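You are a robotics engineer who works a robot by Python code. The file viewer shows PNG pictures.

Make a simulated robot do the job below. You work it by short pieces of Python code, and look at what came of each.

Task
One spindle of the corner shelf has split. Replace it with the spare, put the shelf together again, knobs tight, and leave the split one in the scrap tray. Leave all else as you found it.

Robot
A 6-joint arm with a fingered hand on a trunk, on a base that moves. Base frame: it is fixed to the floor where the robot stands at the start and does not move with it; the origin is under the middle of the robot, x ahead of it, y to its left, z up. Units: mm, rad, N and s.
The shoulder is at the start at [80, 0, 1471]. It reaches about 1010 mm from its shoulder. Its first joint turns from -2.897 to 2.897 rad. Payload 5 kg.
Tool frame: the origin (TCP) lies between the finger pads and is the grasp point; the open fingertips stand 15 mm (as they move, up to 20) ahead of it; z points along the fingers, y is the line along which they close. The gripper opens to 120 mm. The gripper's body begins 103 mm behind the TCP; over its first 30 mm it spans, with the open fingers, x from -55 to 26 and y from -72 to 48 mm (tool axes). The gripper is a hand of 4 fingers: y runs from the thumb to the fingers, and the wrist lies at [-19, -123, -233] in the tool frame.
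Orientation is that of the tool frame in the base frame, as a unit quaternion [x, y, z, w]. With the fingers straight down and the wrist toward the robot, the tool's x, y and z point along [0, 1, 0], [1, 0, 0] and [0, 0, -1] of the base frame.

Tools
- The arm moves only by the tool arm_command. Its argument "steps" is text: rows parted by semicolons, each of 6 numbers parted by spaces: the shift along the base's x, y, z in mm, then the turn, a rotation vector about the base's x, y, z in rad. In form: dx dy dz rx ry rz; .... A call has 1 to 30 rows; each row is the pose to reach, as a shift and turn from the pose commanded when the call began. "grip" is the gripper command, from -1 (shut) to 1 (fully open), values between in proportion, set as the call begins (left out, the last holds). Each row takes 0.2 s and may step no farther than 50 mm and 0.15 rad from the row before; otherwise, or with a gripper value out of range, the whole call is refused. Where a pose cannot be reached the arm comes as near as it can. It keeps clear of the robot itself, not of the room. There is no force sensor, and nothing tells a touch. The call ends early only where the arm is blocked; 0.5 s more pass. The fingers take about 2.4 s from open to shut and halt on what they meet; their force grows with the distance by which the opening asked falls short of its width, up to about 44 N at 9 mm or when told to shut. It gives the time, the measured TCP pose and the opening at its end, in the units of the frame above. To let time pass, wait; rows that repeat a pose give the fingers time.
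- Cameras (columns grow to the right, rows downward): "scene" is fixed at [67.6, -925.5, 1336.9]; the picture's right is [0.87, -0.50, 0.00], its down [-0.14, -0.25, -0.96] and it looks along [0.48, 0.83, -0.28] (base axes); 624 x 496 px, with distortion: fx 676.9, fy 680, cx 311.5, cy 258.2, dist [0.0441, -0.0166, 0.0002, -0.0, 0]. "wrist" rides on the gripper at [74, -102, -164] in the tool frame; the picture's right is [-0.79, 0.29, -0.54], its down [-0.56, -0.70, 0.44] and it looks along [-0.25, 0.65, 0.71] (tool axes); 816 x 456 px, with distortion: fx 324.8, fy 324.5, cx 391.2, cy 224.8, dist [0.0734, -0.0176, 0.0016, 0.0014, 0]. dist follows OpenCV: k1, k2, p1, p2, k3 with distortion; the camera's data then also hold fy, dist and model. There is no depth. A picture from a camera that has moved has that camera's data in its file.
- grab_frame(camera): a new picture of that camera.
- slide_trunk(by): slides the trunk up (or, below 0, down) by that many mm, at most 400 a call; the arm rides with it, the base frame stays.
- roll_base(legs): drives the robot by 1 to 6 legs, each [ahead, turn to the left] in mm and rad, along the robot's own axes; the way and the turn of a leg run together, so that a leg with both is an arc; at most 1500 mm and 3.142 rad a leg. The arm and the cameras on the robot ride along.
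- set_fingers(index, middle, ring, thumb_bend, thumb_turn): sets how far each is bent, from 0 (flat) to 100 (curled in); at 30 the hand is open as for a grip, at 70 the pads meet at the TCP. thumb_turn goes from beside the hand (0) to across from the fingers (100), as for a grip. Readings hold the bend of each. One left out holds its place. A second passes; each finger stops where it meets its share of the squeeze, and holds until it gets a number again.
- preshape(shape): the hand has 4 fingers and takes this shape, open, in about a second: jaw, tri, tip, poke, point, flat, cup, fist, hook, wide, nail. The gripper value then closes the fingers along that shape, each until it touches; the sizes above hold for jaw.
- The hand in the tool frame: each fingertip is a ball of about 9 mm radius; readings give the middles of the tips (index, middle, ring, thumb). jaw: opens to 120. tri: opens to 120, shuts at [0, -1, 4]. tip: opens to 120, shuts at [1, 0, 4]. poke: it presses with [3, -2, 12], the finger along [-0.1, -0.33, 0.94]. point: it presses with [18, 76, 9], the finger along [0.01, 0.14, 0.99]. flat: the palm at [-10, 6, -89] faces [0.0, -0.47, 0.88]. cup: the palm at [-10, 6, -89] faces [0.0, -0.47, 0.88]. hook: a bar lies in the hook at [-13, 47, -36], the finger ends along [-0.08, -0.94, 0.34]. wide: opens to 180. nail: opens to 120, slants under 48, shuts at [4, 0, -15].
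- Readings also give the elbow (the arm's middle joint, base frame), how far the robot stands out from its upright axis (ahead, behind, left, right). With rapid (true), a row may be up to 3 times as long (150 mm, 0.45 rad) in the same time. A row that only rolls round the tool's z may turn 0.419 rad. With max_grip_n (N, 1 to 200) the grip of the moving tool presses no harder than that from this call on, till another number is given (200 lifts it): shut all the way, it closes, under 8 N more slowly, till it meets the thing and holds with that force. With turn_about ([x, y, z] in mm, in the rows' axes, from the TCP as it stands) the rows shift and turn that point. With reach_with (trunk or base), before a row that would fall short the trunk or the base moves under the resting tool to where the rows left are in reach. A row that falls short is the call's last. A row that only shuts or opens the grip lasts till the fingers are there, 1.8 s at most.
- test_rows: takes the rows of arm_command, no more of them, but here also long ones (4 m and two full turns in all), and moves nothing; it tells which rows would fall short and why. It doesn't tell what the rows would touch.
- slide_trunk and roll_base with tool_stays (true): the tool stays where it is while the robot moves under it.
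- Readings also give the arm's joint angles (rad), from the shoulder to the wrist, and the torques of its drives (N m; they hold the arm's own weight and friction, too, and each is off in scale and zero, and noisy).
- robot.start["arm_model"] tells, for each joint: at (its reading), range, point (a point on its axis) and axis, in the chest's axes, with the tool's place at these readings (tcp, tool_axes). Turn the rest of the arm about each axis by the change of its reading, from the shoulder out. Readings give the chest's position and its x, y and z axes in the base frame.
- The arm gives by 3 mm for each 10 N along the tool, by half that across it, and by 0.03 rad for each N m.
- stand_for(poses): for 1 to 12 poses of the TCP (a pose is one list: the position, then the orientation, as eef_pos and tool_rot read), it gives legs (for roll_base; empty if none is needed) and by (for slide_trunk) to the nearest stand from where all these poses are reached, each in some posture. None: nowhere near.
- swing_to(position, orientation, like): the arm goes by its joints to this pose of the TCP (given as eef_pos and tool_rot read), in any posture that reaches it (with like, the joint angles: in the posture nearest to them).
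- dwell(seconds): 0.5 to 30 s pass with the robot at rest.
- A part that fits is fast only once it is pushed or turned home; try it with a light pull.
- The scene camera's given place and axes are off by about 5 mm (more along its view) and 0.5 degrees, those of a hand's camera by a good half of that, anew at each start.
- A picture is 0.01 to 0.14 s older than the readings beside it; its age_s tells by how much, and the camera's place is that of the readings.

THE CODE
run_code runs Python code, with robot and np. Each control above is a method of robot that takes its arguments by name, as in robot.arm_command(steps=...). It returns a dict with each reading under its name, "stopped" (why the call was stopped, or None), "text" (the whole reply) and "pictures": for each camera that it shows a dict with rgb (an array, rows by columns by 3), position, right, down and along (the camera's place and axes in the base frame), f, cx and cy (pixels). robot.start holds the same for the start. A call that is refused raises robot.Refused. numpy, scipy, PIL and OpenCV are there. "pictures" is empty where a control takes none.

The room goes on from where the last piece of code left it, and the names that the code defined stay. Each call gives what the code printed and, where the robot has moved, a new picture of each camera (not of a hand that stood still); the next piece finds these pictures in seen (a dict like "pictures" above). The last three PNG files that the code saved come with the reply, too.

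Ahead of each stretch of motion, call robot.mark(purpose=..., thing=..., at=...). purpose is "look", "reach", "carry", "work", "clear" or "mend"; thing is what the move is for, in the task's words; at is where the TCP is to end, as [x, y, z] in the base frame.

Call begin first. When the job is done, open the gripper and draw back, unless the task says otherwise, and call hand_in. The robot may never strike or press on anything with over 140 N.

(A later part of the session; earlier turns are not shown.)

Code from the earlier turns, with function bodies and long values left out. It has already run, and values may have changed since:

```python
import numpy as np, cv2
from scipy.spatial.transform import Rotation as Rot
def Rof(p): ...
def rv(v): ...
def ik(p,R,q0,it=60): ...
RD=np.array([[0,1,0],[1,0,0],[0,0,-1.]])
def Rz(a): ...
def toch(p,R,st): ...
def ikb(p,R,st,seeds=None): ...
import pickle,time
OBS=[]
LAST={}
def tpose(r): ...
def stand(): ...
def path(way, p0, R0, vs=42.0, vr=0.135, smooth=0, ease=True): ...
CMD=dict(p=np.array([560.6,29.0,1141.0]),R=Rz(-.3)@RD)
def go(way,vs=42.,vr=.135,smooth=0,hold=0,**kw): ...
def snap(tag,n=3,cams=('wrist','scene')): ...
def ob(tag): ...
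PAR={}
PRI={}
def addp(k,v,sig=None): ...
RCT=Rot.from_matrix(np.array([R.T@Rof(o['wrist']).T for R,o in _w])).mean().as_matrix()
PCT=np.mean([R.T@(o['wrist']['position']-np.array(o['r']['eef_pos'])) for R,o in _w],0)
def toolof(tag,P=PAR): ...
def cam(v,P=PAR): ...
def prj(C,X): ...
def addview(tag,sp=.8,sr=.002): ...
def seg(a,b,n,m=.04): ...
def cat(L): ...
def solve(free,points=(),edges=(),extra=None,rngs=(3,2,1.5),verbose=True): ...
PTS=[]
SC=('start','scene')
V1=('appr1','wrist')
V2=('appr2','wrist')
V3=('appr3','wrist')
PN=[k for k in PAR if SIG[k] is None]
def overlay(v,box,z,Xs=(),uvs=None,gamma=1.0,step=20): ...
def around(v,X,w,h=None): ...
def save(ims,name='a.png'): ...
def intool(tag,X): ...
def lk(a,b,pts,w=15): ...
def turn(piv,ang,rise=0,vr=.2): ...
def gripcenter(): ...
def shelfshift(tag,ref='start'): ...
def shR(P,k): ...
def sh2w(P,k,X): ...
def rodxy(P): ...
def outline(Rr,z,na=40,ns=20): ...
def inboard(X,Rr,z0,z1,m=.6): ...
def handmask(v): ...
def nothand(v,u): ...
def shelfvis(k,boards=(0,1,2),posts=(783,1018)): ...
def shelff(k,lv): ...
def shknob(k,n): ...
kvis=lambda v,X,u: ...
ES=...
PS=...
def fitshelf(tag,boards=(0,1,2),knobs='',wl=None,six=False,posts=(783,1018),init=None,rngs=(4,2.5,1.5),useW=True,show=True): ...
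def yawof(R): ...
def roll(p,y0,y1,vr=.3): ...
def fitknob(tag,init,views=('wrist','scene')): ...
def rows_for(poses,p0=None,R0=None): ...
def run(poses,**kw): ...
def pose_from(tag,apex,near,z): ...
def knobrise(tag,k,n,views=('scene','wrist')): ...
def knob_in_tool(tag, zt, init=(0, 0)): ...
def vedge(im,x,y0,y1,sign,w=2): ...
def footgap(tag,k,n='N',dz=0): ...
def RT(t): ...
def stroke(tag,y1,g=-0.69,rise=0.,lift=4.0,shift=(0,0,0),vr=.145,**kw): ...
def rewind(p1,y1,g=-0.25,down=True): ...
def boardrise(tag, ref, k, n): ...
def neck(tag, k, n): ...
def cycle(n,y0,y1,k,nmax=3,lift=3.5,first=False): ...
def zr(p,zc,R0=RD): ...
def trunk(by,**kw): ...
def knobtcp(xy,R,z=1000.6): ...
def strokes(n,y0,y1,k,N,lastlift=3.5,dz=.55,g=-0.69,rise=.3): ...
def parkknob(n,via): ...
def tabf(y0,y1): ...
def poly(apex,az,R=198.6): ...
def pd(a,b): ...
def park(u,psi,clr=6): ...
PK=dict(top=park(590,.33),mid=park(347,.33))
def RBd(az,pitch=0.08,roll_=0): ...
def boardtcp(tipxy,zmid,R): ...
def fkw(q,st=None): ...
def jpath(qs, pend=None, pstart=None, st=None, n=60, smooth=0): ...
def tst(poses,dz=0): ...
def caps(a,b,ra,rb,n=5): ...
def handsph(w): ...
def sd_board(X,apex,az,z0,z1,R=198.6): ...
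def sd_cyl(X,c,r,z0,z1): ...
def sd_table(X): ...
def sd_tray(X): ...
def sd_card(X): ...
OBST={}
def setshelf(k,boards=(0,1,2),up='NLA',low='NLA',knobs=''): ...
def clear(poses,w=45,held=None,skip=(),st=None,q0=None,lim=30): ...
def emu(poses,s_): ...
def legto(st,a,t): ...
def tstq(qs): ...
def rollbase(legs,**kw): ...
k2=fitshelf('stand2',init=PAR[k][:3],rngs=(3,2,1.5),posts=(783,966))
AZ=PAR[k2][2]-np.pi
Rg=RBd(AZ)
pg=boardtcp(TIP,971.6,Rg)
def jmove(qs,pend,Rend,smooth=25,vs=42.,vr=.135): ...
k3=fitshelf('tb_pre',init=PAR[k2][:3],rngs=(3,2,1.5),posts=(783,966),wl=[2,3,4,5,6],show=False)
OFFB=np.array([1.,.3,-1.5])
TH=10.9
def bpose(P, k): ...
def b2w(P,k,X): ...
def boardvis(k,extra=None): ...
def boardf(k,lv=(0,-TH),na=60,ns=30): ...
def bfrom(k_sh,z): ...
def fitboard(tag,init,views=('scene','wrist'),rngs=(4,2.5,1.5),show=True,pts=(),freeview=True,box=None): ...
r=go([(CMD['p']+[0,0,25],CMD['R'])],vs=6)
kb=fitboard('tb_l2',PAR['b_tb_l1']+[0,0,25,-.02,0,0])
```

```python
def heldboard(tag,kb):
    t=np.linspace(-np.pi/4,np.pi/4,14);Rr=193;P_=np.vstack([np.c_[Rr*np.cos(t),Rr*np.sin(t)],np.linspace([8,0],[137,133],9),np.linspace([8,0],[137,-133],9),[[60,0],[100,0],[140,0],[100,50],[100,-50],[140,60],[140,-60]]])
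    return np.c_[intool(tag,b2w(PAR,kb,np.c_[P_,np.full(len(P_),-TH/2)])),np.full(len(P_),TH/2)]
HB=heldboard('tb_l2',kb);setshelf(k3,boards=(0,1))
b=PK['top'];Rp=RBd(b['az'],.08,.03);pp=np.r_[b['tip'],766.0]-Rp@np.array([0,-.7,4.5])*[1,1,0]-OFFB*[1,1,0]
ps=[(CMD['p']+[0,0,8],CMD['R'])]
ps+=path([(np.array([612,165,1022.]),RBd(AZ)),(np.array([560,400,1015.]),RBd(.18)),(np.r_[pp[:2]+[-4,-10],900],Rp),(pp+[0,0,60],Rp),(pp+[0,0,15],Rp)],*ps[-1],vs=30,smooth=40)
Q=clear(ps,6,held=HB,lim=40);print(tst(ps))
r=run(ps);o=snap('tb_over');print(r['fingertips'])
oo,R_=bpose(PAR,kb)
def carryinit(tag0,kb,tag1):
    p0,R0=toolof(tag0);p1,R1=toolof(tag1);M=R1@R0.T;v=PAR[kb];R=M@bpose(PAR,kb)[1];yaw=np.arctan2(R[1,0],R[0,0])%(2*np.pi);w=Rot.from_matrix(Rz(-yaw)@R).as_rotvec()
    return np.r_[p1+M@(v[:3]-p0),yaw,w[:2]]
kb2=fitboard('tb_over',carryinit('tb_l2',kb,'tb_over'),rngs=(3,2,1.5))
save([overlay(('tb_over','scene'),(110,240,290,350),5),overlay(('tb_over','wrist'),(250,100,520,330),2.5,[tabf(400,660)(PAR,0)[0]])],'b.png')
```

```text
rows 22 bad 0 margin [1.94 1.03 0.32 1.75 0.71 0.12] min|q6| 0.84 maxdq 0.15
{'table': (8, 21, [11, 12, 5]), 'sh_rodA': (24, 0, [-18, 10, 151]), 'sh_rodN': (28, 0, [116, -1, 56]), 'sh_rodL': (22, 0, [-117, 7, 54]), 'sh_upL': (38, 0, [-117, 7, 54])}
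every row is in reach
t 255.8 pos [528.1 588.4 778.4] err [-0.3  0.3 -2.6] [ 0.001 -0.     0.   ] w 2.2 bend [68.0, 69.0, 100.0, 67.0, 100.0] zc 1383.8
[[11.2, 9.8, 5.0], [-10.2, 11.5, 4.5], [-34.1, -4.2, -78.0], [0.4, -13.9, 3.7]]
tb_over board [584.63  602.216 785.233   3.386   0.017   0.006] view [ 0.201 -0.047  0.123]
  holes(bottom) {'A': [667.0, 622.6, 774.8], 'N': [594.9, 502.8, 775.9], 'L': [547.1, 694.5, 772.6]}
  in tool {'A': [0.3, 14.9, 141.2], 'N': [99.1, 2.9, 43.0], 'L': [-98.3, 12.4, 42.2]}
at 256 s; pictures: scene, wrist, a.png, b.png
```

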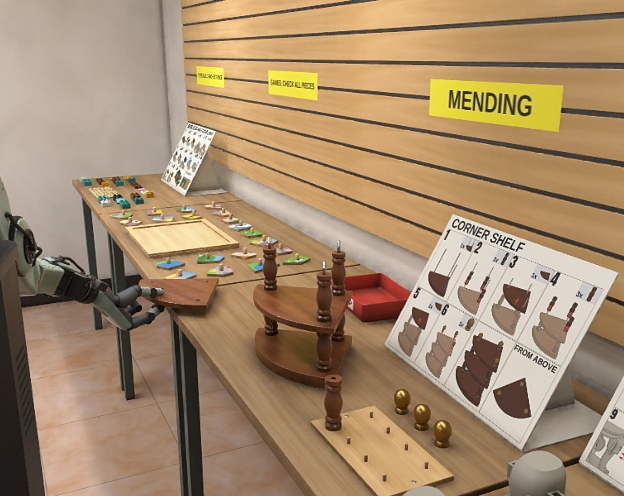

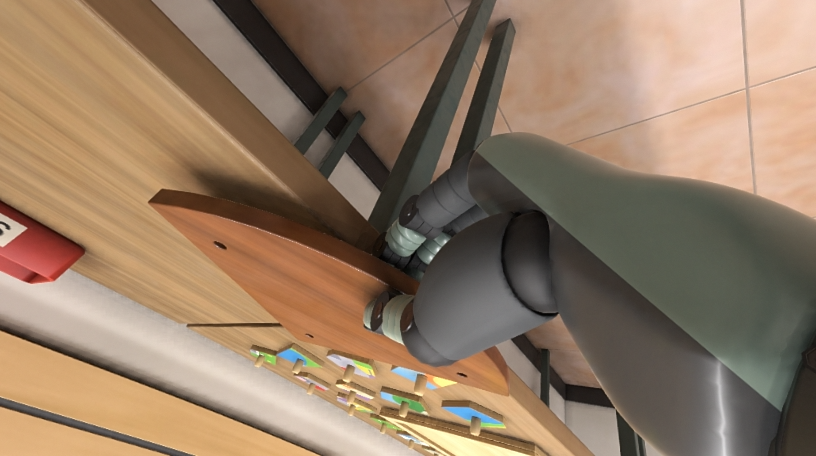

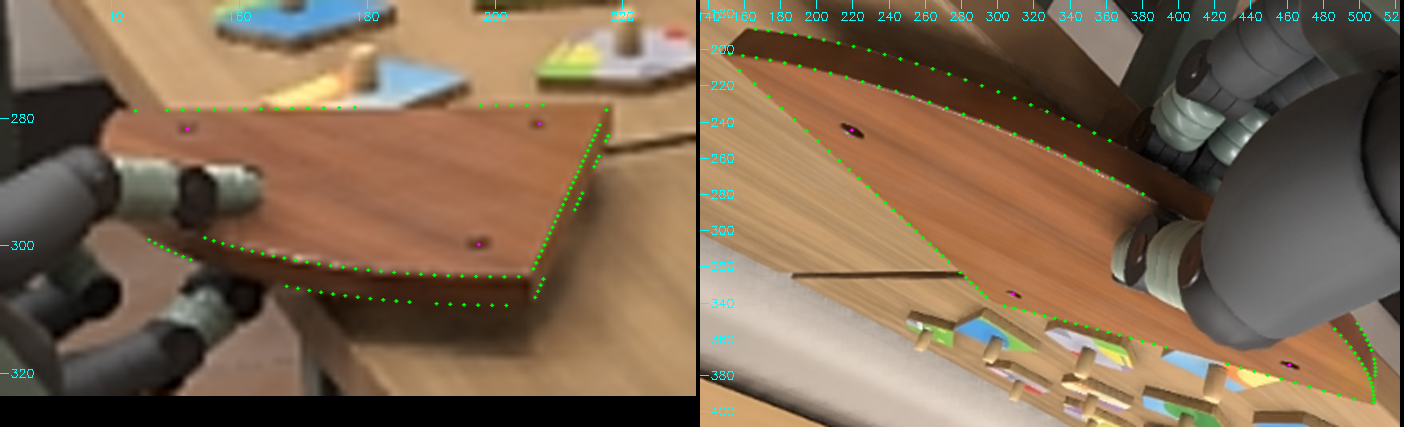

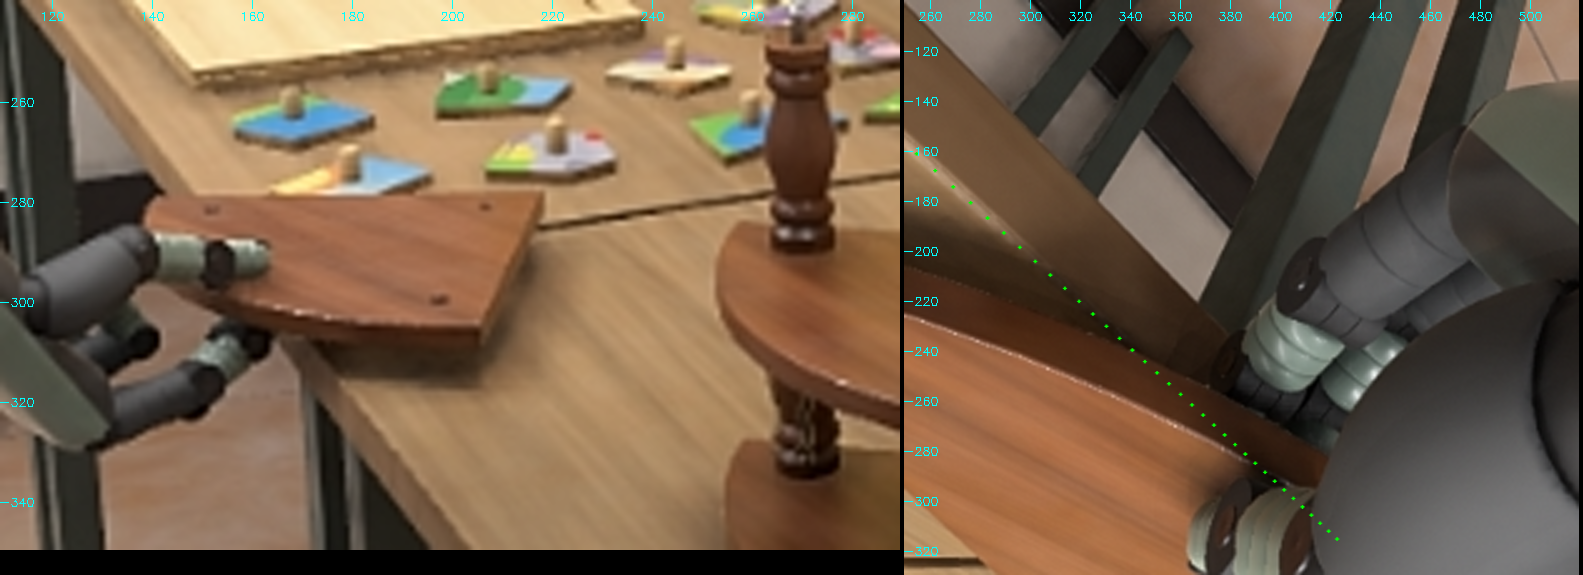

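```python
r=go([(CMD['p']+[0,0,-14.3],CMD['R'])],vs=5);o=snap('tb_down');print(r['fingertips'],r['joint torques'])
PK['top']['cmd']=(CMD['p'].copy(),CMD['R'].copy())
kb3=fitboard('tb_down',carryinit('tb_over',kb2,'tb_down')*[1,1,1,1,0,0],rngs=(3,2,1.5),show=False)
robot.mark(purpose='clear',thing='top board',at=(CMD['p']-[50,12,0]).round().tolist())
r=run([(CMD['p'],CMD['R'])],grip=-0.35);o=snap('tb_rel')
kb4=fitboard('tb_rel',PAR[kb3],rngs=(3,2,1.5))
```

```text
t 257.5 pos [529.6 587.1 766.5] err [ 1.2 -1.  -0.2] [ 0.001  0.003 -0.   ] w 2.6 bend [68.0, 70.0, 100.0, 67.0, 100.0] zc 1383.8
[[13.3, 10.2, 5.2], [-12.8, 11.4, 3.8], [-34.1, -4.2, -78.0], [0.4, -13.9, 3.7]] [0.27, 30.68, -0.18, 7.82, -1.61, -0.31, -0.29]
tb_down board [584.505 601.266 771.817   3.387   0.007  -0.002] view [ 0.795 -0.364 -0.351]
  holes(bottom) {'A': [666.7, 621.7, 760.7], 'N': [594.8, 501.9, 761.7], 'L': [546.8, 693.6, 760.2]}
  in tool {'A': [0.9, 15.1, 140.9], 'N': [99.8, 3.6, 42.7], 'L': [-97.8, 11.2, 42.0]}
t 259.1 pos [529.1 587.1 766.4] err [ 0.7 -1.  -0.3] [ 0.001  0.003 -0.   ] w 39.6 bend [57.0, 57.0, 95.0, 57.0, 100.0] zc 1383.6
tb_rel board [585.29  601.014 770.286   3.384  -0.002   0.001] view [ 1.27  -0.53   0.041]
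  holes(bottom) {'A': [667.6, 621.4, 759.5], 'N': [595.3, 501.7, 759.2], 'L': [547.8, 693.6, 759.6]}
  in tool {'A': [1.4, 16.7, 141.5], 'N': [100.1, 6.4, 43.0], 'L': [-97.5, 12.2, 42.8]}
at 259 s; pictures: scene, wrist, a.png
```

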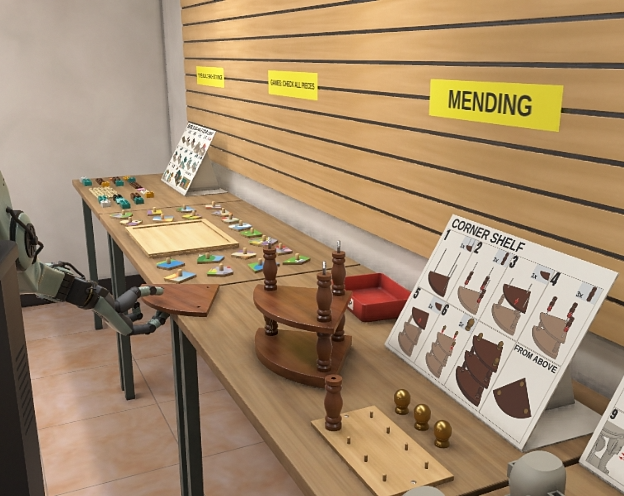

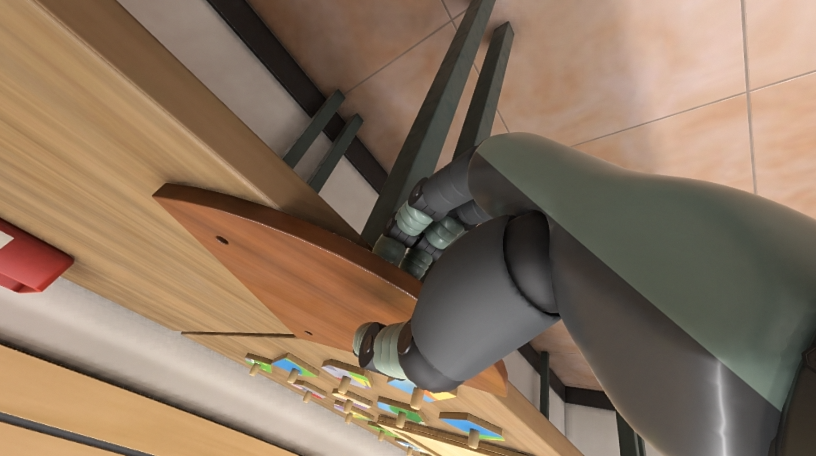

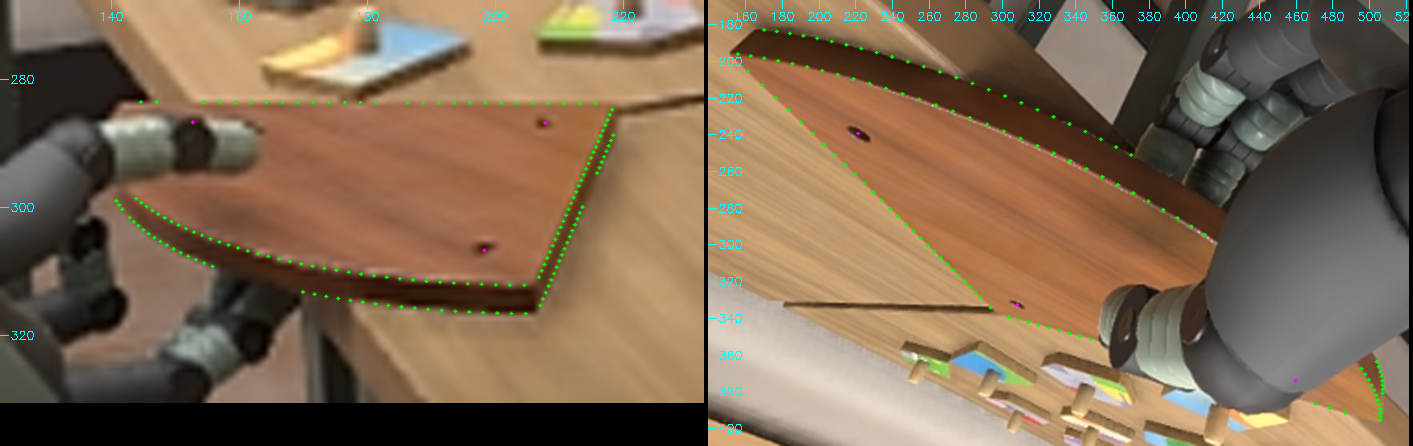

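```python
OBST['topb']=lambda X,ap=b2w(PAR,kb4,[0,0,0])[:2],az=PAR[kb4][3]-np.pi:sd_board(X,ap,az,760,771)
addp('pb',[587,-105.4,-.087,766.3]);addp('pbd',[52.7,70,3,12.],[1,1,.5,2])
def pegxy(P,i,j):
    v=P['pb'];R=Rz(v[2])[:2,:2];return v[:2]+R@np.array([j*P['pbd'][1],-i*P['pbd'][0]])
def cyl_sil(c,r,z0,z1,o,n=6,top=True,R=np.eye(3),org=np.zeros(3)):
    ol=(o-org)@R;d=ol[:2]-c;a=np.arctan2(d[1],d[0]);h=np.arccos(min(r/np.linalg.norm(d),1));L=[]
    for sg in(1,-1):
        e=c+r*np.array([np.cos(a+sg*h),np.sin(a+sg*h)]);L.append(seg(np.r_[e,z0],np.r_[e,z1],n,.12))
    if top:
        t=a+np.linspace(-1.2,1.2,7);L.append((np.c_[c+r*np.c_[np.cos(t),np.sin(t)],np.full(7,z0)],np.c_[-np.sin(t),np.cos(t),np.zeros(7)]))
        t=a+np.linspace(0,2*np.pi,14,endpoint=False);L.append((np.c_[c+r*np.c_[np.cos(t),np.sin(t)],np.full(14,z1)],np.c_[-np.sin(t),np.cos(t),np.zeros(14)]))
    X,T=cat(L);return org+X@R.T,T@R.T
def pegf(ij): return lambda P,o: cat([cyl_sil(pegxy(P,i,j),P['pbd'][2],P['pb'][3],P['pb'][3]+P['pbd'][3],o) for i,j in ij])
ims=[]
for t,ij in[('kN_rel',(0,1)),('kL_rel',(0,1)),('kL_rel',(1,1)),('kA_rel',(1,1)),('kA_rel',(3,1))]:
    v=(t,'wrist');ims.append(overlay(v,around(v,np.r_[pegxy(PAR,*ij),772],30),10,[pegf([ij])(PAR,cam(v)[0])[0]],step=10))
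save(ims)
v=('tb_rel','scene');save([overlay(v,(335,400,445,490),9,[pegf([(i,j) for i in range(4) for j in range(2)][1:])(PAR,cam(v)[0])[0][::2]],step=10)],'b.png')
```

```text
at 259 s; pictures: a.png, b.png
```

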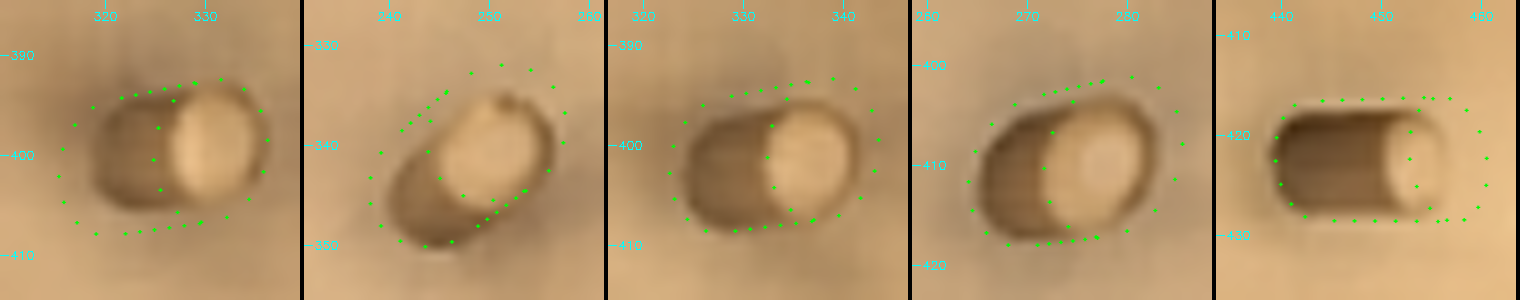

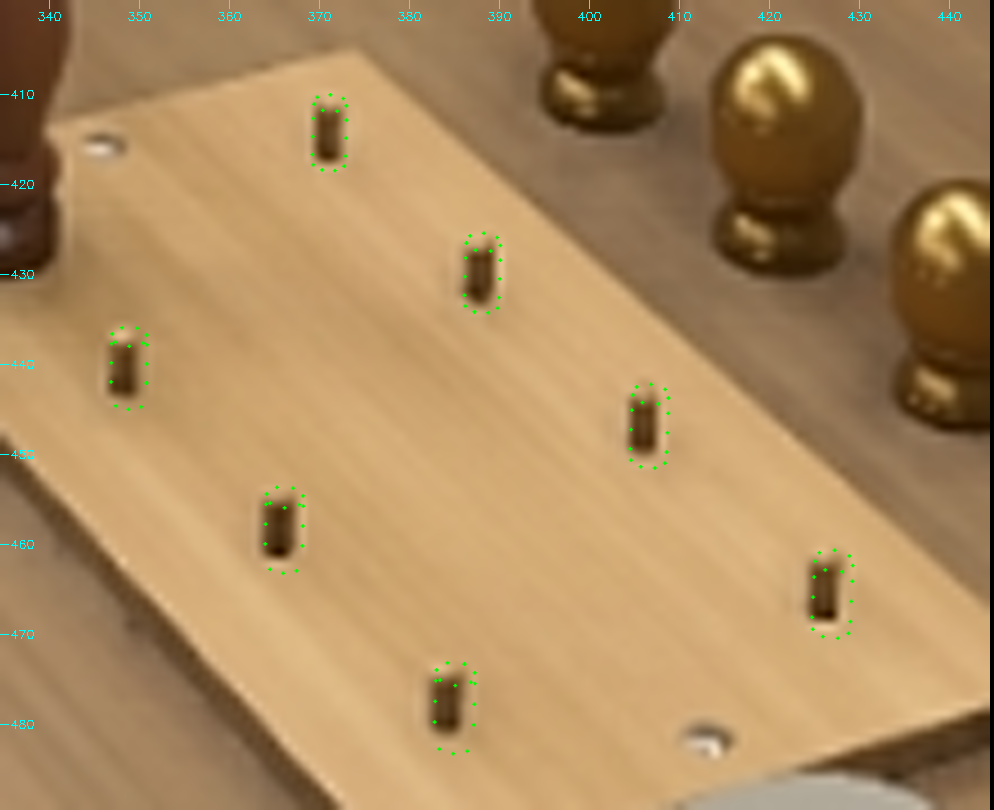

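```python
PAR['pbd'][2:]=[2.5,10];PRI['pbd']=PAR['pbd'].copy()
addp('shX',PAR[k3][:3]);addp('rodz',[988.])
def rodw(P,n,z=None,k='shX'): return sh2w(P,k,np.r_[rodxy(P)[n],P['rodz'][0] if z is None else z])
RV=[('kN_off','N'),('kA_t1','N'),('kA_t1','L'),('stand2','N'),('stand2','A'),('tb_pre','N'),('tb_pre','A'),('tb_in','N'),('tb_in','L'),('tb_in','A')]
ims=[]
for t,n in RV:
    v=(t,'wrist');bx=around(v,rodw(PAR,n,985),30);print(t,n,bx[:2],prj(cam(v),rodw(PAR,n))[0]);ims.append(overlay(v,bx,10,[[rodw(PAR,n),rodw(PAR,n,977)]],step=5,gamma=.8))
save(ims[:5],'a.png');save(ims[5:],'b.png')
ims=[]
for n in 'NLA':
    v=('tb_rel','scene');bx=around(v,rodw(PAR,n,978),24);print(n,bx[:2],prj(cam(v),rodw(PAR,n))[0]);ims.append(overlay(v,bx,16,[[rodw(PAR,n),rodw(PAR,n,966)]],step=5,gamma=.8))
save(ims,'c.png')
```

```text
kN_off N (308, 270) [324.941 284.597]
kA_t1 N (67, 271) [ 81.311 284.138]
kA_t1 L (343, 122) [359.841 134.786]
stand2 N (155, 330) [170.54  344.543]
stand2 A (82, 156) [ 96.748 168.745]
tb_pre N (179, 253) [191.103 271.602]
tb_pre A (264, 332) [278.213 350.069]
tb_in N (199, 231) [210.681 250.868]
tb_in L (441, 376) [455.797 395.914]
tb_in A (287, 327) [301.119 345.662]
N (312, 255) [324.245 261.953]
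L (257, 230) [269.029 237.247]
A (326, 234) [338.326 241.097]
at 259 s; pictures: a.png, b.png, c.png
```

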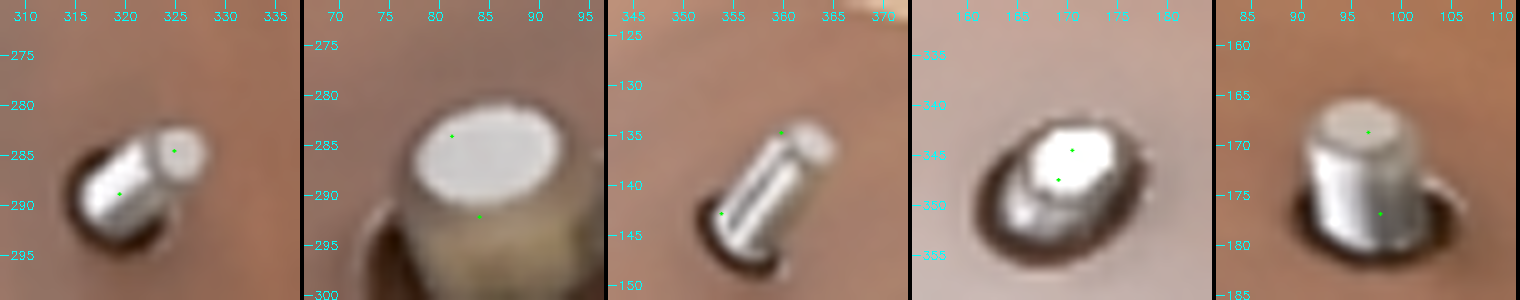

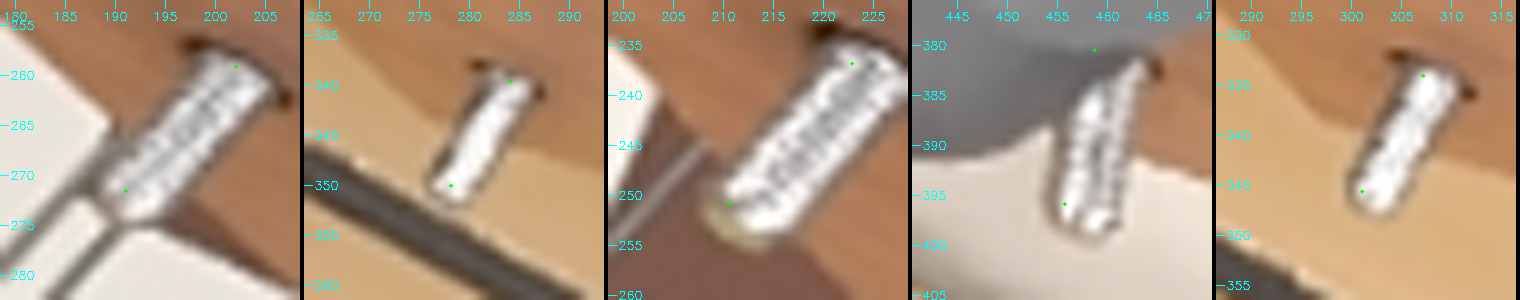

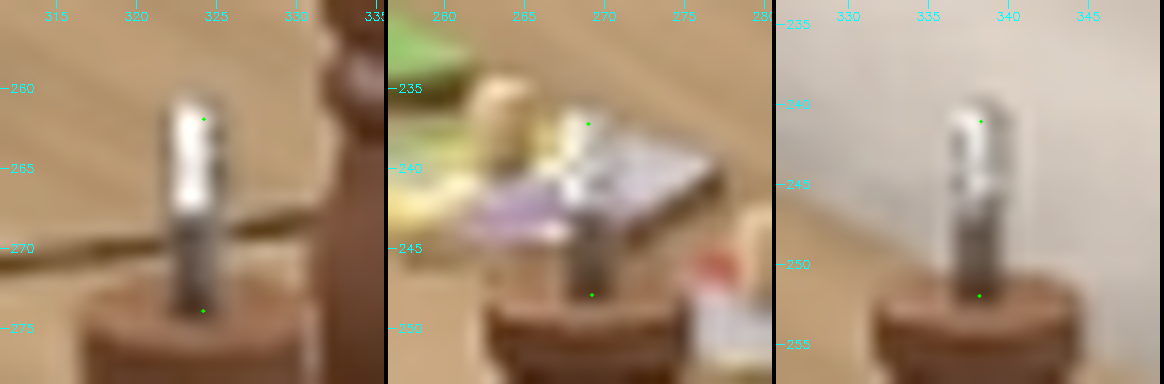

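```python
_toolof=toolof
def toolof(tag,P=PAR):
    o=ob(tag)
    if 'tool2' not in o:
        R=Rof(o['wrist']).T@RCT.T;p=np.array(o['wrist']['position'])-R@PCT;p2,R2=tpose(o['r'])
        o['tool2']=((p+p2)/2,rv(.4*Rot.from_matrix(R2@R.T).as_rotvec())@R)
    p,R=o['tool2'];d=P.get('v_'+tag)
    if d is not None: return p+d[:3],rv(d[3:])@R
    return p,R
D_=np.array([np.r_[Rof(o['wrist']).T.dot(RCT.T).T@(o['wrist']['position']-np.array(o['r']['eef_pos'])),Rot.from_matrix(tpose(o['r'])[1].T@Rof(o['wrist']).T@RCT.T).as_rotvec()] for o in OBS]);print(D_.mean(0),D_.std(0))
_t={o['tag']:i for i,o in enumerate(OBS)}
def ob(tag):
    for o in reversed(OBS):
        if o['tag']==tag: return o
RP=[(('kN_off','wrist'),'N',(325.5,284.8)),(('kA_t1','wrist'),'N',(84.8,286)),(('kA_t1','wrist'),'L',(362.9,135.9)),(('stand2','wrist'),'N',(170.5,345.5)),(('stand2','wrist'),'A',(95.9,167.9)),(('tb_pre','wrist'),'N',(189.9,273.3)),(('tb_pre','wrist'),'A',(277.8,350.9)),(('tb_in','wrist'),'N',(210.5,253.2)),(('tb_in','wrist'),'L',(457.9,398.1)),(('tb_in','wrist'),'A',(302.1,347.2)),(('tb_rel','scene'),'N',(323.6,260.9)),(('tb_rel','scene'),'L',(268.7,236.4)),(('tb_rel','scene'),'A',(338.3,240.1))]
RPT=[(v,(lambda P,n=n:rodw(P,n)),np.array(uv),.3 if v[1]=='scene' else .4) for v,n,uv in RP]
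allv=lambda v,X,u:nothand(v,u)
EP=[dict(v=(t,'wrist'),f=pegf(ij),vis=allv,s=.9,thr=3,k=1.3) for t,ij in[('kN_rel',[(0,1)]),('kL_rel',[(0,1),(1,1)]),('kA_rel',[(0,1),(1,1),(2,1),(3,1)])]]
PEGS=[(('tb_rel','scene'),(lambda P,ij=ij:np.r_[pegxy(P,*ij),P['pb'][3]+4.3]),np.array(uv),.3) for ij,uv in {(1,0):(348.2,440.5),(2,0):(365.4,458.2),(3,0):(384.0,477.8),(0,1):(370.9,414.3),(1,1):(387.7,430.1),(2,1):(405.9,446.8),(3,1):(426,465.2)}.items()]
for t,ij,uv in [('kN_rel',(0,1),(331,398.7)),('kL_rel',(0,1),(250.3,340.5)),('kL_rel',(1,1),(336,401.4)),('kA_rel',(1,1),(277.2,409.8)),('kA_rel',(3,1),(453.2,423))]:
    PEGS.append(((t,'wrist'),(lambda P,ij=ij:np.r_[pegxy(P,*ij),P['pb'][3]+P['pbd'][3]]),np.array(uv),.5))
VS=['start','appr1','appr2','appr3','kN_open','kN_off','kA_t1','stand2','tb_pre','tb_in','kN_rel','kL_rel','kA_rel']
for t in VS: addview(t,.7,.002)
PTS2=[p for p in PTS]
t0=time.time()
solve(['wt','wr','st','sr']+['v_'+t for t in VS]+PN+['shX','rodz','pb','pbd'],PTS2+RPT+PEGS,verbose=False)
M=solve(['wt','wr','st','sr']+['v_'+t for t in VS]+PN+['shX','rodz','pb','pbd','sh0','shd','rods','kz','kshape'],PTS2+RPT+PEGS+PS,ES+EP,rngs=(1.3,),verbose=False)
print(time.time()-t0)
for k_ in ['wt','wr','st','sr']+['v_'+t for t in VS]+['shX','rodz','pb','pbd','sh0','shd','rods','hole','s1']: print(k_,PAR[k_])
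print([np.round(prj(cam(v),f_(PAR))[0]-uv,1).tolist() for v,f_,uv,sg in RPT+PEGS])
print({n:rodw(PAR,n) for n in 'NLA'},{ij:pegxy(PAR,*ij) for ij in[(0,0),(1,1),(2,0),(3,1)]})
```

```text
[  73.535 -101.691 -162.733   -0.001    0.001   -0.   ] [1.197 1.114 0.79  0.002 0.001 0.001]
Traceback (most recent call last):
  File "code13", line 83, in solve
    x0=np.concatenate([PAR[k] for k in free]);R=least_squares(res,x0,x_scale='jac',max_nfev=25)
                                                ~~~~~~~~~~~~~^^^^^^^^^^^^^^^^^^^^^^^^^^^^^^^^^^
  File "code13", line 74, in res
    for v,f,uv,sg in points: out.append((prj(C(v),f(P))[0]-uv)/sg)
                                                  ~^^^
  File "code20", line 48, in <lambda>
    PS=[(v,(lambda P,i=i:sh2w(P,'sh0',[P['shd'][0]*q,P['shd'][0]*q,P['shd'][i]])),np.array(uv),.5) for i,obs in {6:[(SC,(321.4,273.9)),(V1,(319,269.5)),(V2,(327.3,292.1)),(V3,(373.7,277.7))],4:[(SC,(321.4,327.4)),(V1,(291,294.8))],2:[(SC,(321.2,377.6)),(V1,(269.8,312.8))]}.items() for v,uv in obs]
                         ~~~~^^^^^^^^^^^^^^^^^^^^^^^^^^^^^^^^^^^^^^^^^^^^^^^^^^^
  File "code20", line 8, in sh2w
    def sh2w(P,k,X): o,R=shR(P,k);return o+np.array(X)@R.T
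                                           ~~~~~~~~^^^
ValueError: setting an array element with a sequence. The requested array has an inhomogeneous shape after 1 dimensions. The detected shape was (3,) + inhomogeneous part.
at 259 s; pictures: none, as the robot has not moved
```

```python
PS=[(v,(lambda P,i=i:sh2w(P,'sh0',[P['shd'][0]*.70711,P['shd'][0]*.70711,P['shd'][i]])),np.array(uv),.5) for i,obs in {6:[(SC,(321.4,273.9)),(V1,(319,269.5)),(V2,(327.3,292.1)),(V3,(373.7,277.7))],4:[(SC,(321.4,327.4)),(V1,(291,294.8))],2:[(SC,(321.2,377.6)),(V1,(269.8,312.8))]}.items() for v,uv in obs]
PS.append((SC,lambda P:sh2w(P,'sh0',[0,0,P['shd'][6]]),np.array([353.6,244.8]),.5))
t0=time.time()
M=solve(['wt','wr','st','sr']+['v_'+t for t in VS]+PN+['shX','rodz','pb','pbd','sh0','shd','rods','kz','kshape'],PTS2+RPT+PEGS+PS,ES+EP,rngs=(1.3,),verbose=False)
print(time.time()-t0)
for k_ in ['wt','wr','st','sr']+['v_'+t for t in VS]+['shX','rodz','pb','pbd','sh0','shd','rods','hole','s1']: print(k_,PAR[k_])
print([np.round(prj(cam(v),f_(PAR))[0]-uv,1).tolist() for v,f_,uv,sg in RPT+PEGS])
print({n:rodw(PAR,n) for n in 'NLA'},{ij:pegxy(PAR,*ij) for ij in[(0,0),(1,1),(2,0),(3,1)]})
```

```text
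50.361371755599976
wt [-0.874  1.333  0.035]
wr [0.004 0.003 0.002]
st [-0.07  -3.647  6.204]
sr [ 0.005 -0.005 -0.004]
v_start [ 0.224  0.071 -0.059  0.    -0.001  0.001]
v_appr1 [-0.31   0.238  0.447  0.     0.001 -0.   ]
v_appr2 [ 0.41  -0.595 -0.024 -0.001  0.     0.001]
v_appr3 [ 0.254  0.021 -0.514  0.     0.001 -0.001]
v_kN_open [-0.217 -0.08  -0.085 -0.     0.001 -0.   ]
v_kN_off [-0.302  0.042 -0.136 -0.     0.     0.   ]
v_kA_t1 [-0.54  -0.029  0.133 -0.     0.     0.   ]
v_stand2 [-0.049 -0.278  0.203  0.    -0.     0.001]
v_tb_pre [ 0.086  0.225  0.438 -0.    -0.001  0.   ]
v_tb_in [ 0.328  0.34  -0.493  0.001 -0.    -0.001]
v_kN_rel [-0.458  0.211 -0.119  0.    -0.    -0.   ]
v_kL_rel [ 0.084 -0.295  0.044  0.    -0.     0.   ]
v_kA_rel [ 0.46   0.073  0.227  0.001 -0.    -0.   ]
shX [794.011 154.089   3.178]
rodz [989.3]
pb [ 586.761 -105.316   -0.089  766.099]
pbd [52.314 70.195  2.468 10.176]
sh0 [794.018 149.438   3.053]
shd [199.122 761.161 781.304 868.251 879.119 965.582 976.602]
rods [ 34.396 133.63   99.185]
hole [ 586.747 -105.55   852.024]
s1 [623.243 -88.467 766.652]
[[-0.1, 0.0], [-0.0, -0.0], [-0.1, -0.1], [0.2, 0.1], [-0.2, -0.0], [0.0, 0.0], [-0.1, 0.1], [0.4, -0.1], [-0.1, 0.0], [-0.3, 0.1], [0.2, 0.1], [0.2, -0.1], [-0.1, 0.1], [0.2, -0.0], [-0.1, 0.1], [-0.1, -0.0], [0.0, 0.2], [-0.0, -0.2], [0.0, -0.0], [-0.1, 0.0], [0.1, -0.2], [0.2, -0.1], [0.5, -0.0], [0.3, -0.2], [0.5, -0.1]]
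{'N': array([664.066,  50.123, 989.3  ]), 'L': array([656.872, 248.362, 989.3  ]), 'A': array([759.637, 152.841, 989.3  ])} {(0, 0): array([ 586.761, -105.316]), (1, 1): array([ 652.02 , -163.671]), (2, 0): array([ 577.447, -209.528]), (3, 1): array([ 642.707, -267.883])}
at 259 s; pictures: none, as the robot has not moved
```

```python
HS=86.6
addp('spd',[13,15,55.],[1,1,15])
def spose(P,k):
    v=P[k];R=rv([v[3],v[4],0]);return v[:3],R     # bottom centre, lean
def sp_sil(P,k,o,parts='bmt'):
    org,R=spose(P,k);rf,rb,rho=P['spd'];ol=(o-org)@R;d=np.hypot(ol[0],ol[1]);a=np.arctan2(ol[1],ol[0]);L=[]
    def circ(r,z,t): return np.c_[r*np.cos(t),r*np.sin(t),np.full(len(t),z)],np.c_[-np.sin(t),np.cos(t),0*t]
    h=np.arccos(min(rf/d,1))
    if 'b' in parts:
        L.append(circ(rf-.3,.5,a+np.linspace(-h*.9,h*.9,22)))
        for sg in(1,-1): e=rf*np.array([np.cos(a+sg*h),np.sin(a+sg*h)]);L.append(seg(np.r_[e,1.5],np.r_[e,6],4))
    if 'm' in parts:
        z=np.linspace(-15,15,14);r=rb-z*z/(2*rho);nz=z/rho;c=np.clip((r+nz*(z+HS/2-ol[2]))/d,-1,1)
        for sg in(1,-1):
            ph=a+sg*np.arccos(c);X=np.c_[r*np.cos(ph),r*np.sin(ph),z+HS/2];L.append((X,np.gradient(X,axis=0)))
    if 't' in parts:
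        L.append(circ(rf-.3,HS-.4,a+np.pi+np.linspace(-1.5,1.5,16)))
        for sg in(1,-1): e=rf*np.array([np.cos(a+sg*h),np.sin(a+sg*h)]);L.append(seg(np.r_[e,HS-6],np.r_[e,HS-1.5],4))
    X,T=cat(L);return org+X@R.T,T@R.T
addp('sp_spare',np.r_[pegxy(PAR,0,0),PAR['pb'][3],0,0],[.5,.5,.5,.003,.003])
E=[dict(v=v,f=lambda P,o:sp_sil(P,'sp_spare',o),vis=allv,s=.5,thr=4) for v in[('tb_rel','scene'),V2]]
M=solve(['sp_spare','spd'],(),E,rngs=(2,1.5,1))
save([overlay(e['v'],around(e['v'],PAR['sp_spare'][:3]+[0,0,43],50,70),9,[e['f'](PAR,cam(e['v'])[0])[0]],step=10) for e in E],'b.png')
setshelf('shX',boards=(0,1));st=stand();SEEDD=lambda p:[[st[2]-np.arctan2(p[1]-65,p[0]-88),.3,0,1.8,0,-1.5,0]]
OFF=np.array([.8,.5,-.8])
def sptcp(xy,zb,R): return np.r_[xy,zb+HS/2]-R@np.array([-.2,1.0,4.3])-OFF
R1=Rz(.1)@RD;p1=sptcp(rodw(PAR,'L')[:2],879.1,R1)
back=CMD['p']-CMD['R']@np.array([0,0,52])*[1,1,0];up=back+[-5,-15,120]
q0=np.array(LAST['joint angles']);qb,_=ik(*toch(back,CMD['R'],st),q0);qu,_=ik(*toch(up,CMD['R'],st),qb);qh,ok=ikb(p1+[-5,5,115],R1,st,SEEDD(p1))
qm=(qu+qh)/2;pm,Rm=fkw(qm);qm,ok=ik(*toch([570,400,1030],Rm,st),qm);print(pm,ok)
ps=path([(back,CMD['R'])],CMD['p'],CMD['R'],vs=25,ease=False);c0=dict(CMD);CMD['p']=back
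ps+=jmove([qb,qu,qm,qh],p1+[-5,5,115],R1,smooth=20,vr=.145);CMD.update(c0);ps+=path([(p1+[0,0,80],R1),(p1+[0,0,50],R1)],*ps[-1],vs=25)
Q=clear(ps,48,lim=45);print(tst(ps))
```

```text
sp_spare [ 586.546 -105.328  765.733    0.      -0.   ] +- [0.125 0.166 0.148 0.003 0.002]
spd [13.38  14.452 34.745] +- [0.091 0.169 4.224]
edge [(81, 0.1), (73, 0.11)]
[600.482 379.653 938.703] True
rows 33 bad 0 margin [1.95 1.42 0.6  1.72 0.2  1.15] min|q6| 0.84 maxdq 0.19
{'table': (21, 0, [11, 33, 5]), 'topb': (13, 3, [-11, 33, 5]), 'sh_rodL': (21, 32, [11, 33, 5]), 'sh_upL': (10, 32, [11, 33, 5])}
every row is in reach
at 259 s; pictures: scene, wrist, b.png
```

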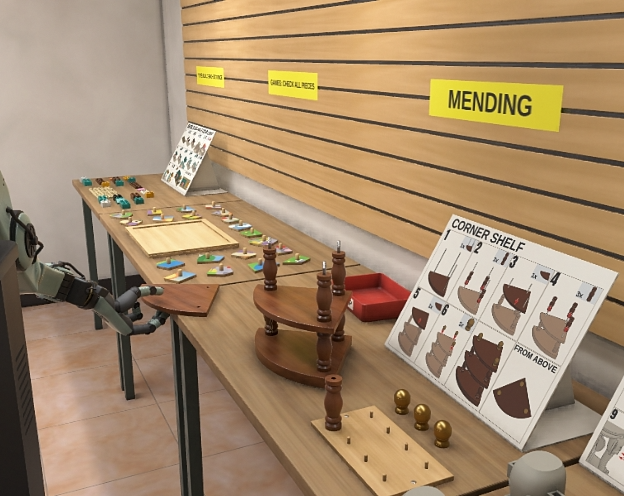

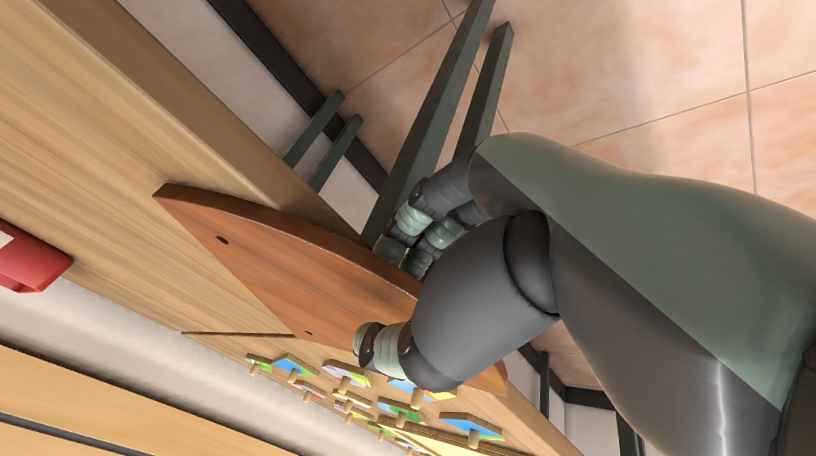

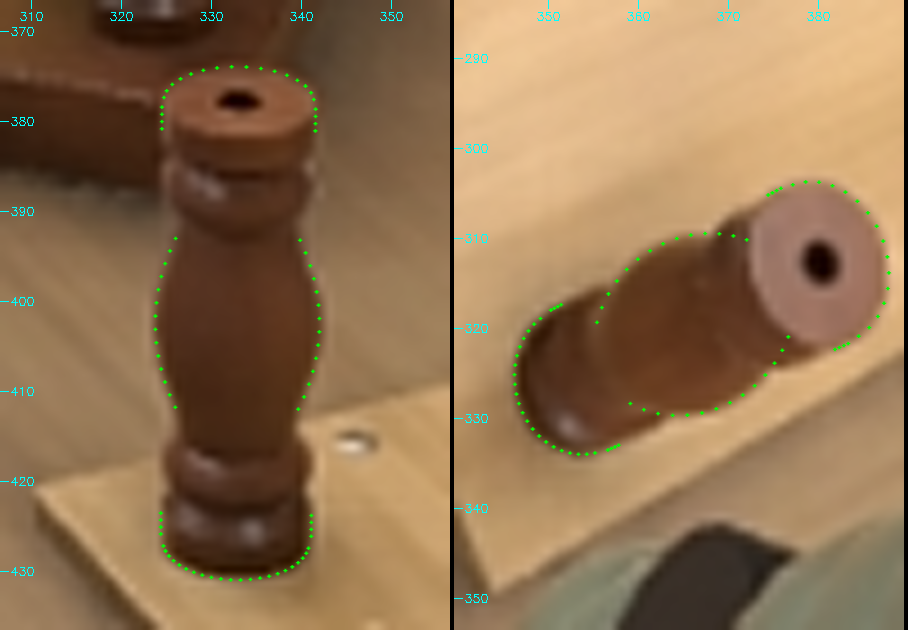

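```python
robot.mark(purpose='reach',thing='upper left spindle',at=p1.round().tolist())
r=run(ps[:4]);
ps2=ps[4:-1]+path([(p1,R1)],*ps[-2],vs=25);Q=clear(ps2,48,lim=20)
r=run(ps2,grip=-0.18);o=snap('sL_o')
def fitsp(tag,init,views=('scene','wrist'),parts='bmt',sig=(3,3,3,.04,.04),rngs=(3,2,1.2),show='a.png',vis=None):
    k='sp_'+tag;addp(k,init,list(sig))
    if 'v_'+tag not in PAR: addview(tag,.7)
    def vs(v,X,u):
        ok=nothand(v,u)
        if v[1]=='wrist':   # the foot and bulge may be hidden by the spindle's own upper part
            org,R=spose(PAR,k);o=cam(v)[0];d=o-X;d/=np.linalg.norm(d,axis=1)[:,None];S=((X[:,None]+d[:,None]*np.arange(3,120,1.5)[None,:,None])-org)@R
            rr=np.where(np.abs(S[...,2]-HS/2)<17,PAR['spd'][1]-(S[...,2]-HS/2)**2/(2*PAR['spd'][2]),np.where(np.abs(S[...,2]-HS/2)>26,12.8,10));ok&=~((np.hypot(S[...,0],S[...,1])<rr-.15)&(S[...,2]>0)&(S[...,2]<HS)).any(1)
        return ok if vis is None else ok&vis(v,X,u)
    E=[dict(v=(tag,c),f=lambda P,o:sp_sil(P,k,o,parts),vis=vs,s=.5 if c=='scene' else .8,thr=4,k=1 if c=='scene' else 2) for c in views]
    M=solve([k]+(['v_'+tag] if len(views)>1 else []),(),E,rngs=rngs,verbose=False)
    org,R=spose(PAR,k);print(tag,'spindle',PAR[k],'in tool bottom',intool(tag,org),'mid',intool(tag,org+R[:,2]*HS/2),[int(m[2].sum()) for m in M])
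    if show:
        ims=[]
        for e,m in zip(E,M):
            X=e['f'](PAR,cam(e['v'])[0])[0];w=60 if e['v'][1]=='scene' else 150
            ims.append(overlay(e['v'],around(e['v'],org+R[:,2]*(35 if w==60 else 48),w,int(w*1.25) if w==60 else 130),8 if w==60 else 4.5,[X[m[2]]]))
        save(ims,show)
    return k
ks=fitsp('sL_o',np.r_[rodw(PAR,'L')[:2],879.1,0,0],sig=(1,1,.5,.005,.005));print(toolof('sL_o')[0]-CMD['p'])
```

```text
t 260.4 pos [479.5 576.1 787.4] err [-0.2  0.5  0.3] [0.001 0.003 0.002] w 39.6 bend [57.0, 57.0, 95.0, 57.0, 100.0] zc 1383.6
rows 32 bad 0 margin [1.95 1.42 0.6  1.87 0.2  1.15] min|q6| 1.03 maxdq 0.17
{'sh_upL': (9, 31, [11, 33, 5])}
t 267.5 pos [655.3 248.7 927.2] err [ 0.2  0.7 -0.3] [-0.006 -0.    -0.002] w 47.9 bend [53.0, 53.0, 95.0, 55.0, 100.0] zc 1383.7
sL_o spindle [656.905 248.111 879.381  -0.002   0.001] in tool bottom [ 0.104  1.575 47.511] mid [0.037 1.625 4.211] [42, 52]
[ 0.285  0.058 -0.607]
at 268 s; pictures: scene, wrist, a.png
```

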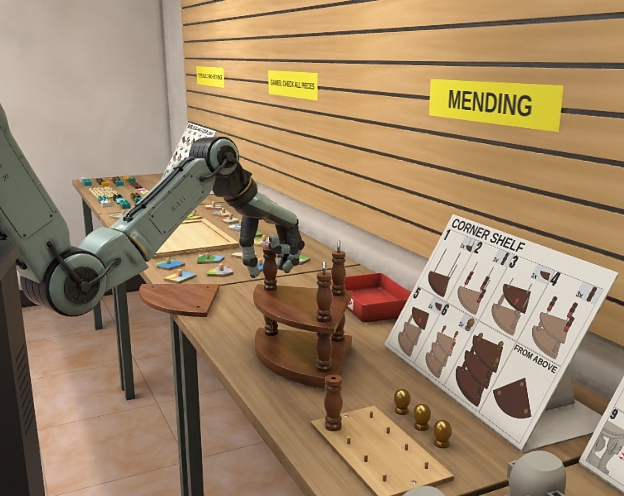

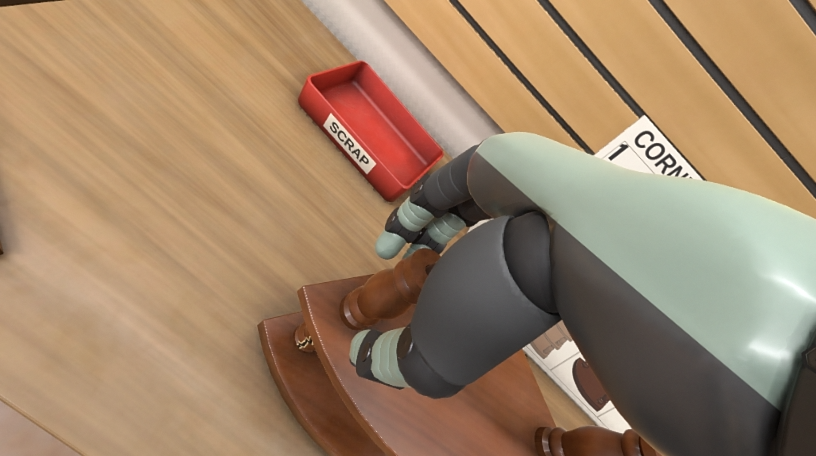

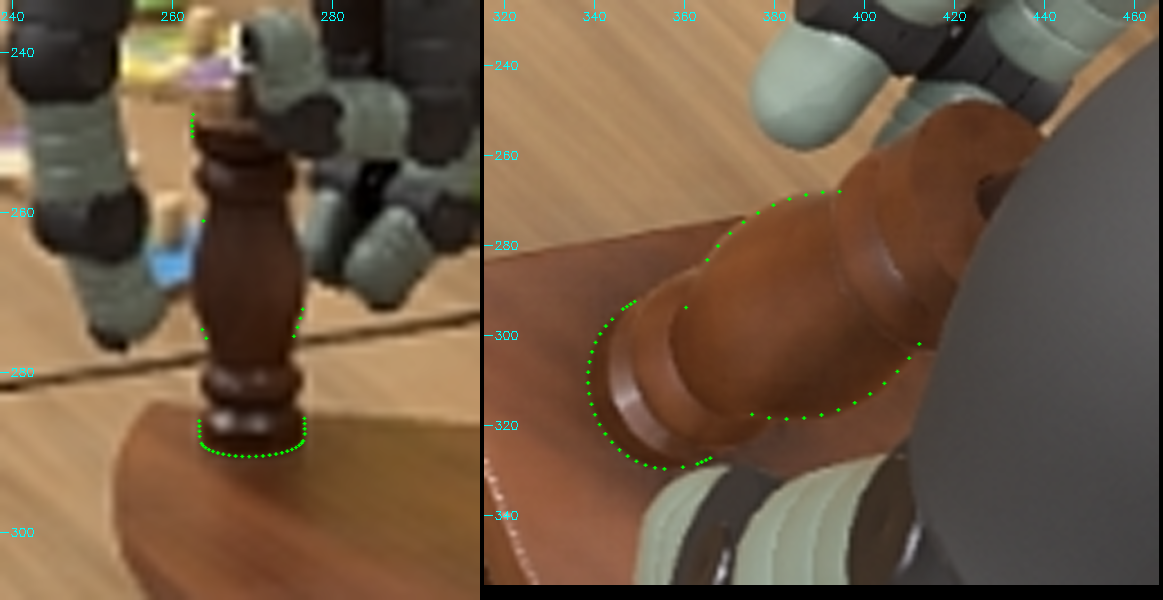

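```python
SPC={}
def liftoff(n,tag,h=122):
    r=run([(CMD['p'],CMD['R'])],grip=-0.66,quiet=True);snap(tag+'_g');print('grip',gripcenter(),LAST['width']);SPC[n]=(CMD['p'].copy(),CMD['R'].copy())
    r=go([(CMD['p']+[0,0,h],CMD['R'])],vs=18);snap(tag+'_up',n=4);print('shelf',shelfshift(tag+'_up',tag+'_o'),gripcenter())
    return fitsp(tag+'_up',PAR['sp_'+tag+'_o']+[0,0,h,0,0])
robot.mark(purpose='carry',thing='upper left spindle',at=[577,-210,814])
ks=liftoff('L','sL')
```

```text
grip [-0.16   1.403 20.005] 20.7
t 271.3 pos [ 654.1  247.7 1048.9] err [-1.  -0.3 -0.6] [-0.004 -0.002 -0.002] w 19.4 bend [64.0, 64.0, 100.0, 63.0, 100.0] zc 1383.6
shelf [[-0.0, -0.0], [-0.1, 0.1], [0.0, 0.0], [0.2, 0.1], [0.0, -0.0]] [-0.271  0.319 20.83 ]
sL_up spindle [ 655.285  246.953 1001.245   -0.028    0.015] in tool bottom [-0.275  0.754 47.829] mid [0.708 1.583 4.548] [38, 31]
at 271 s; pictures: scene, wrist, a.png
```

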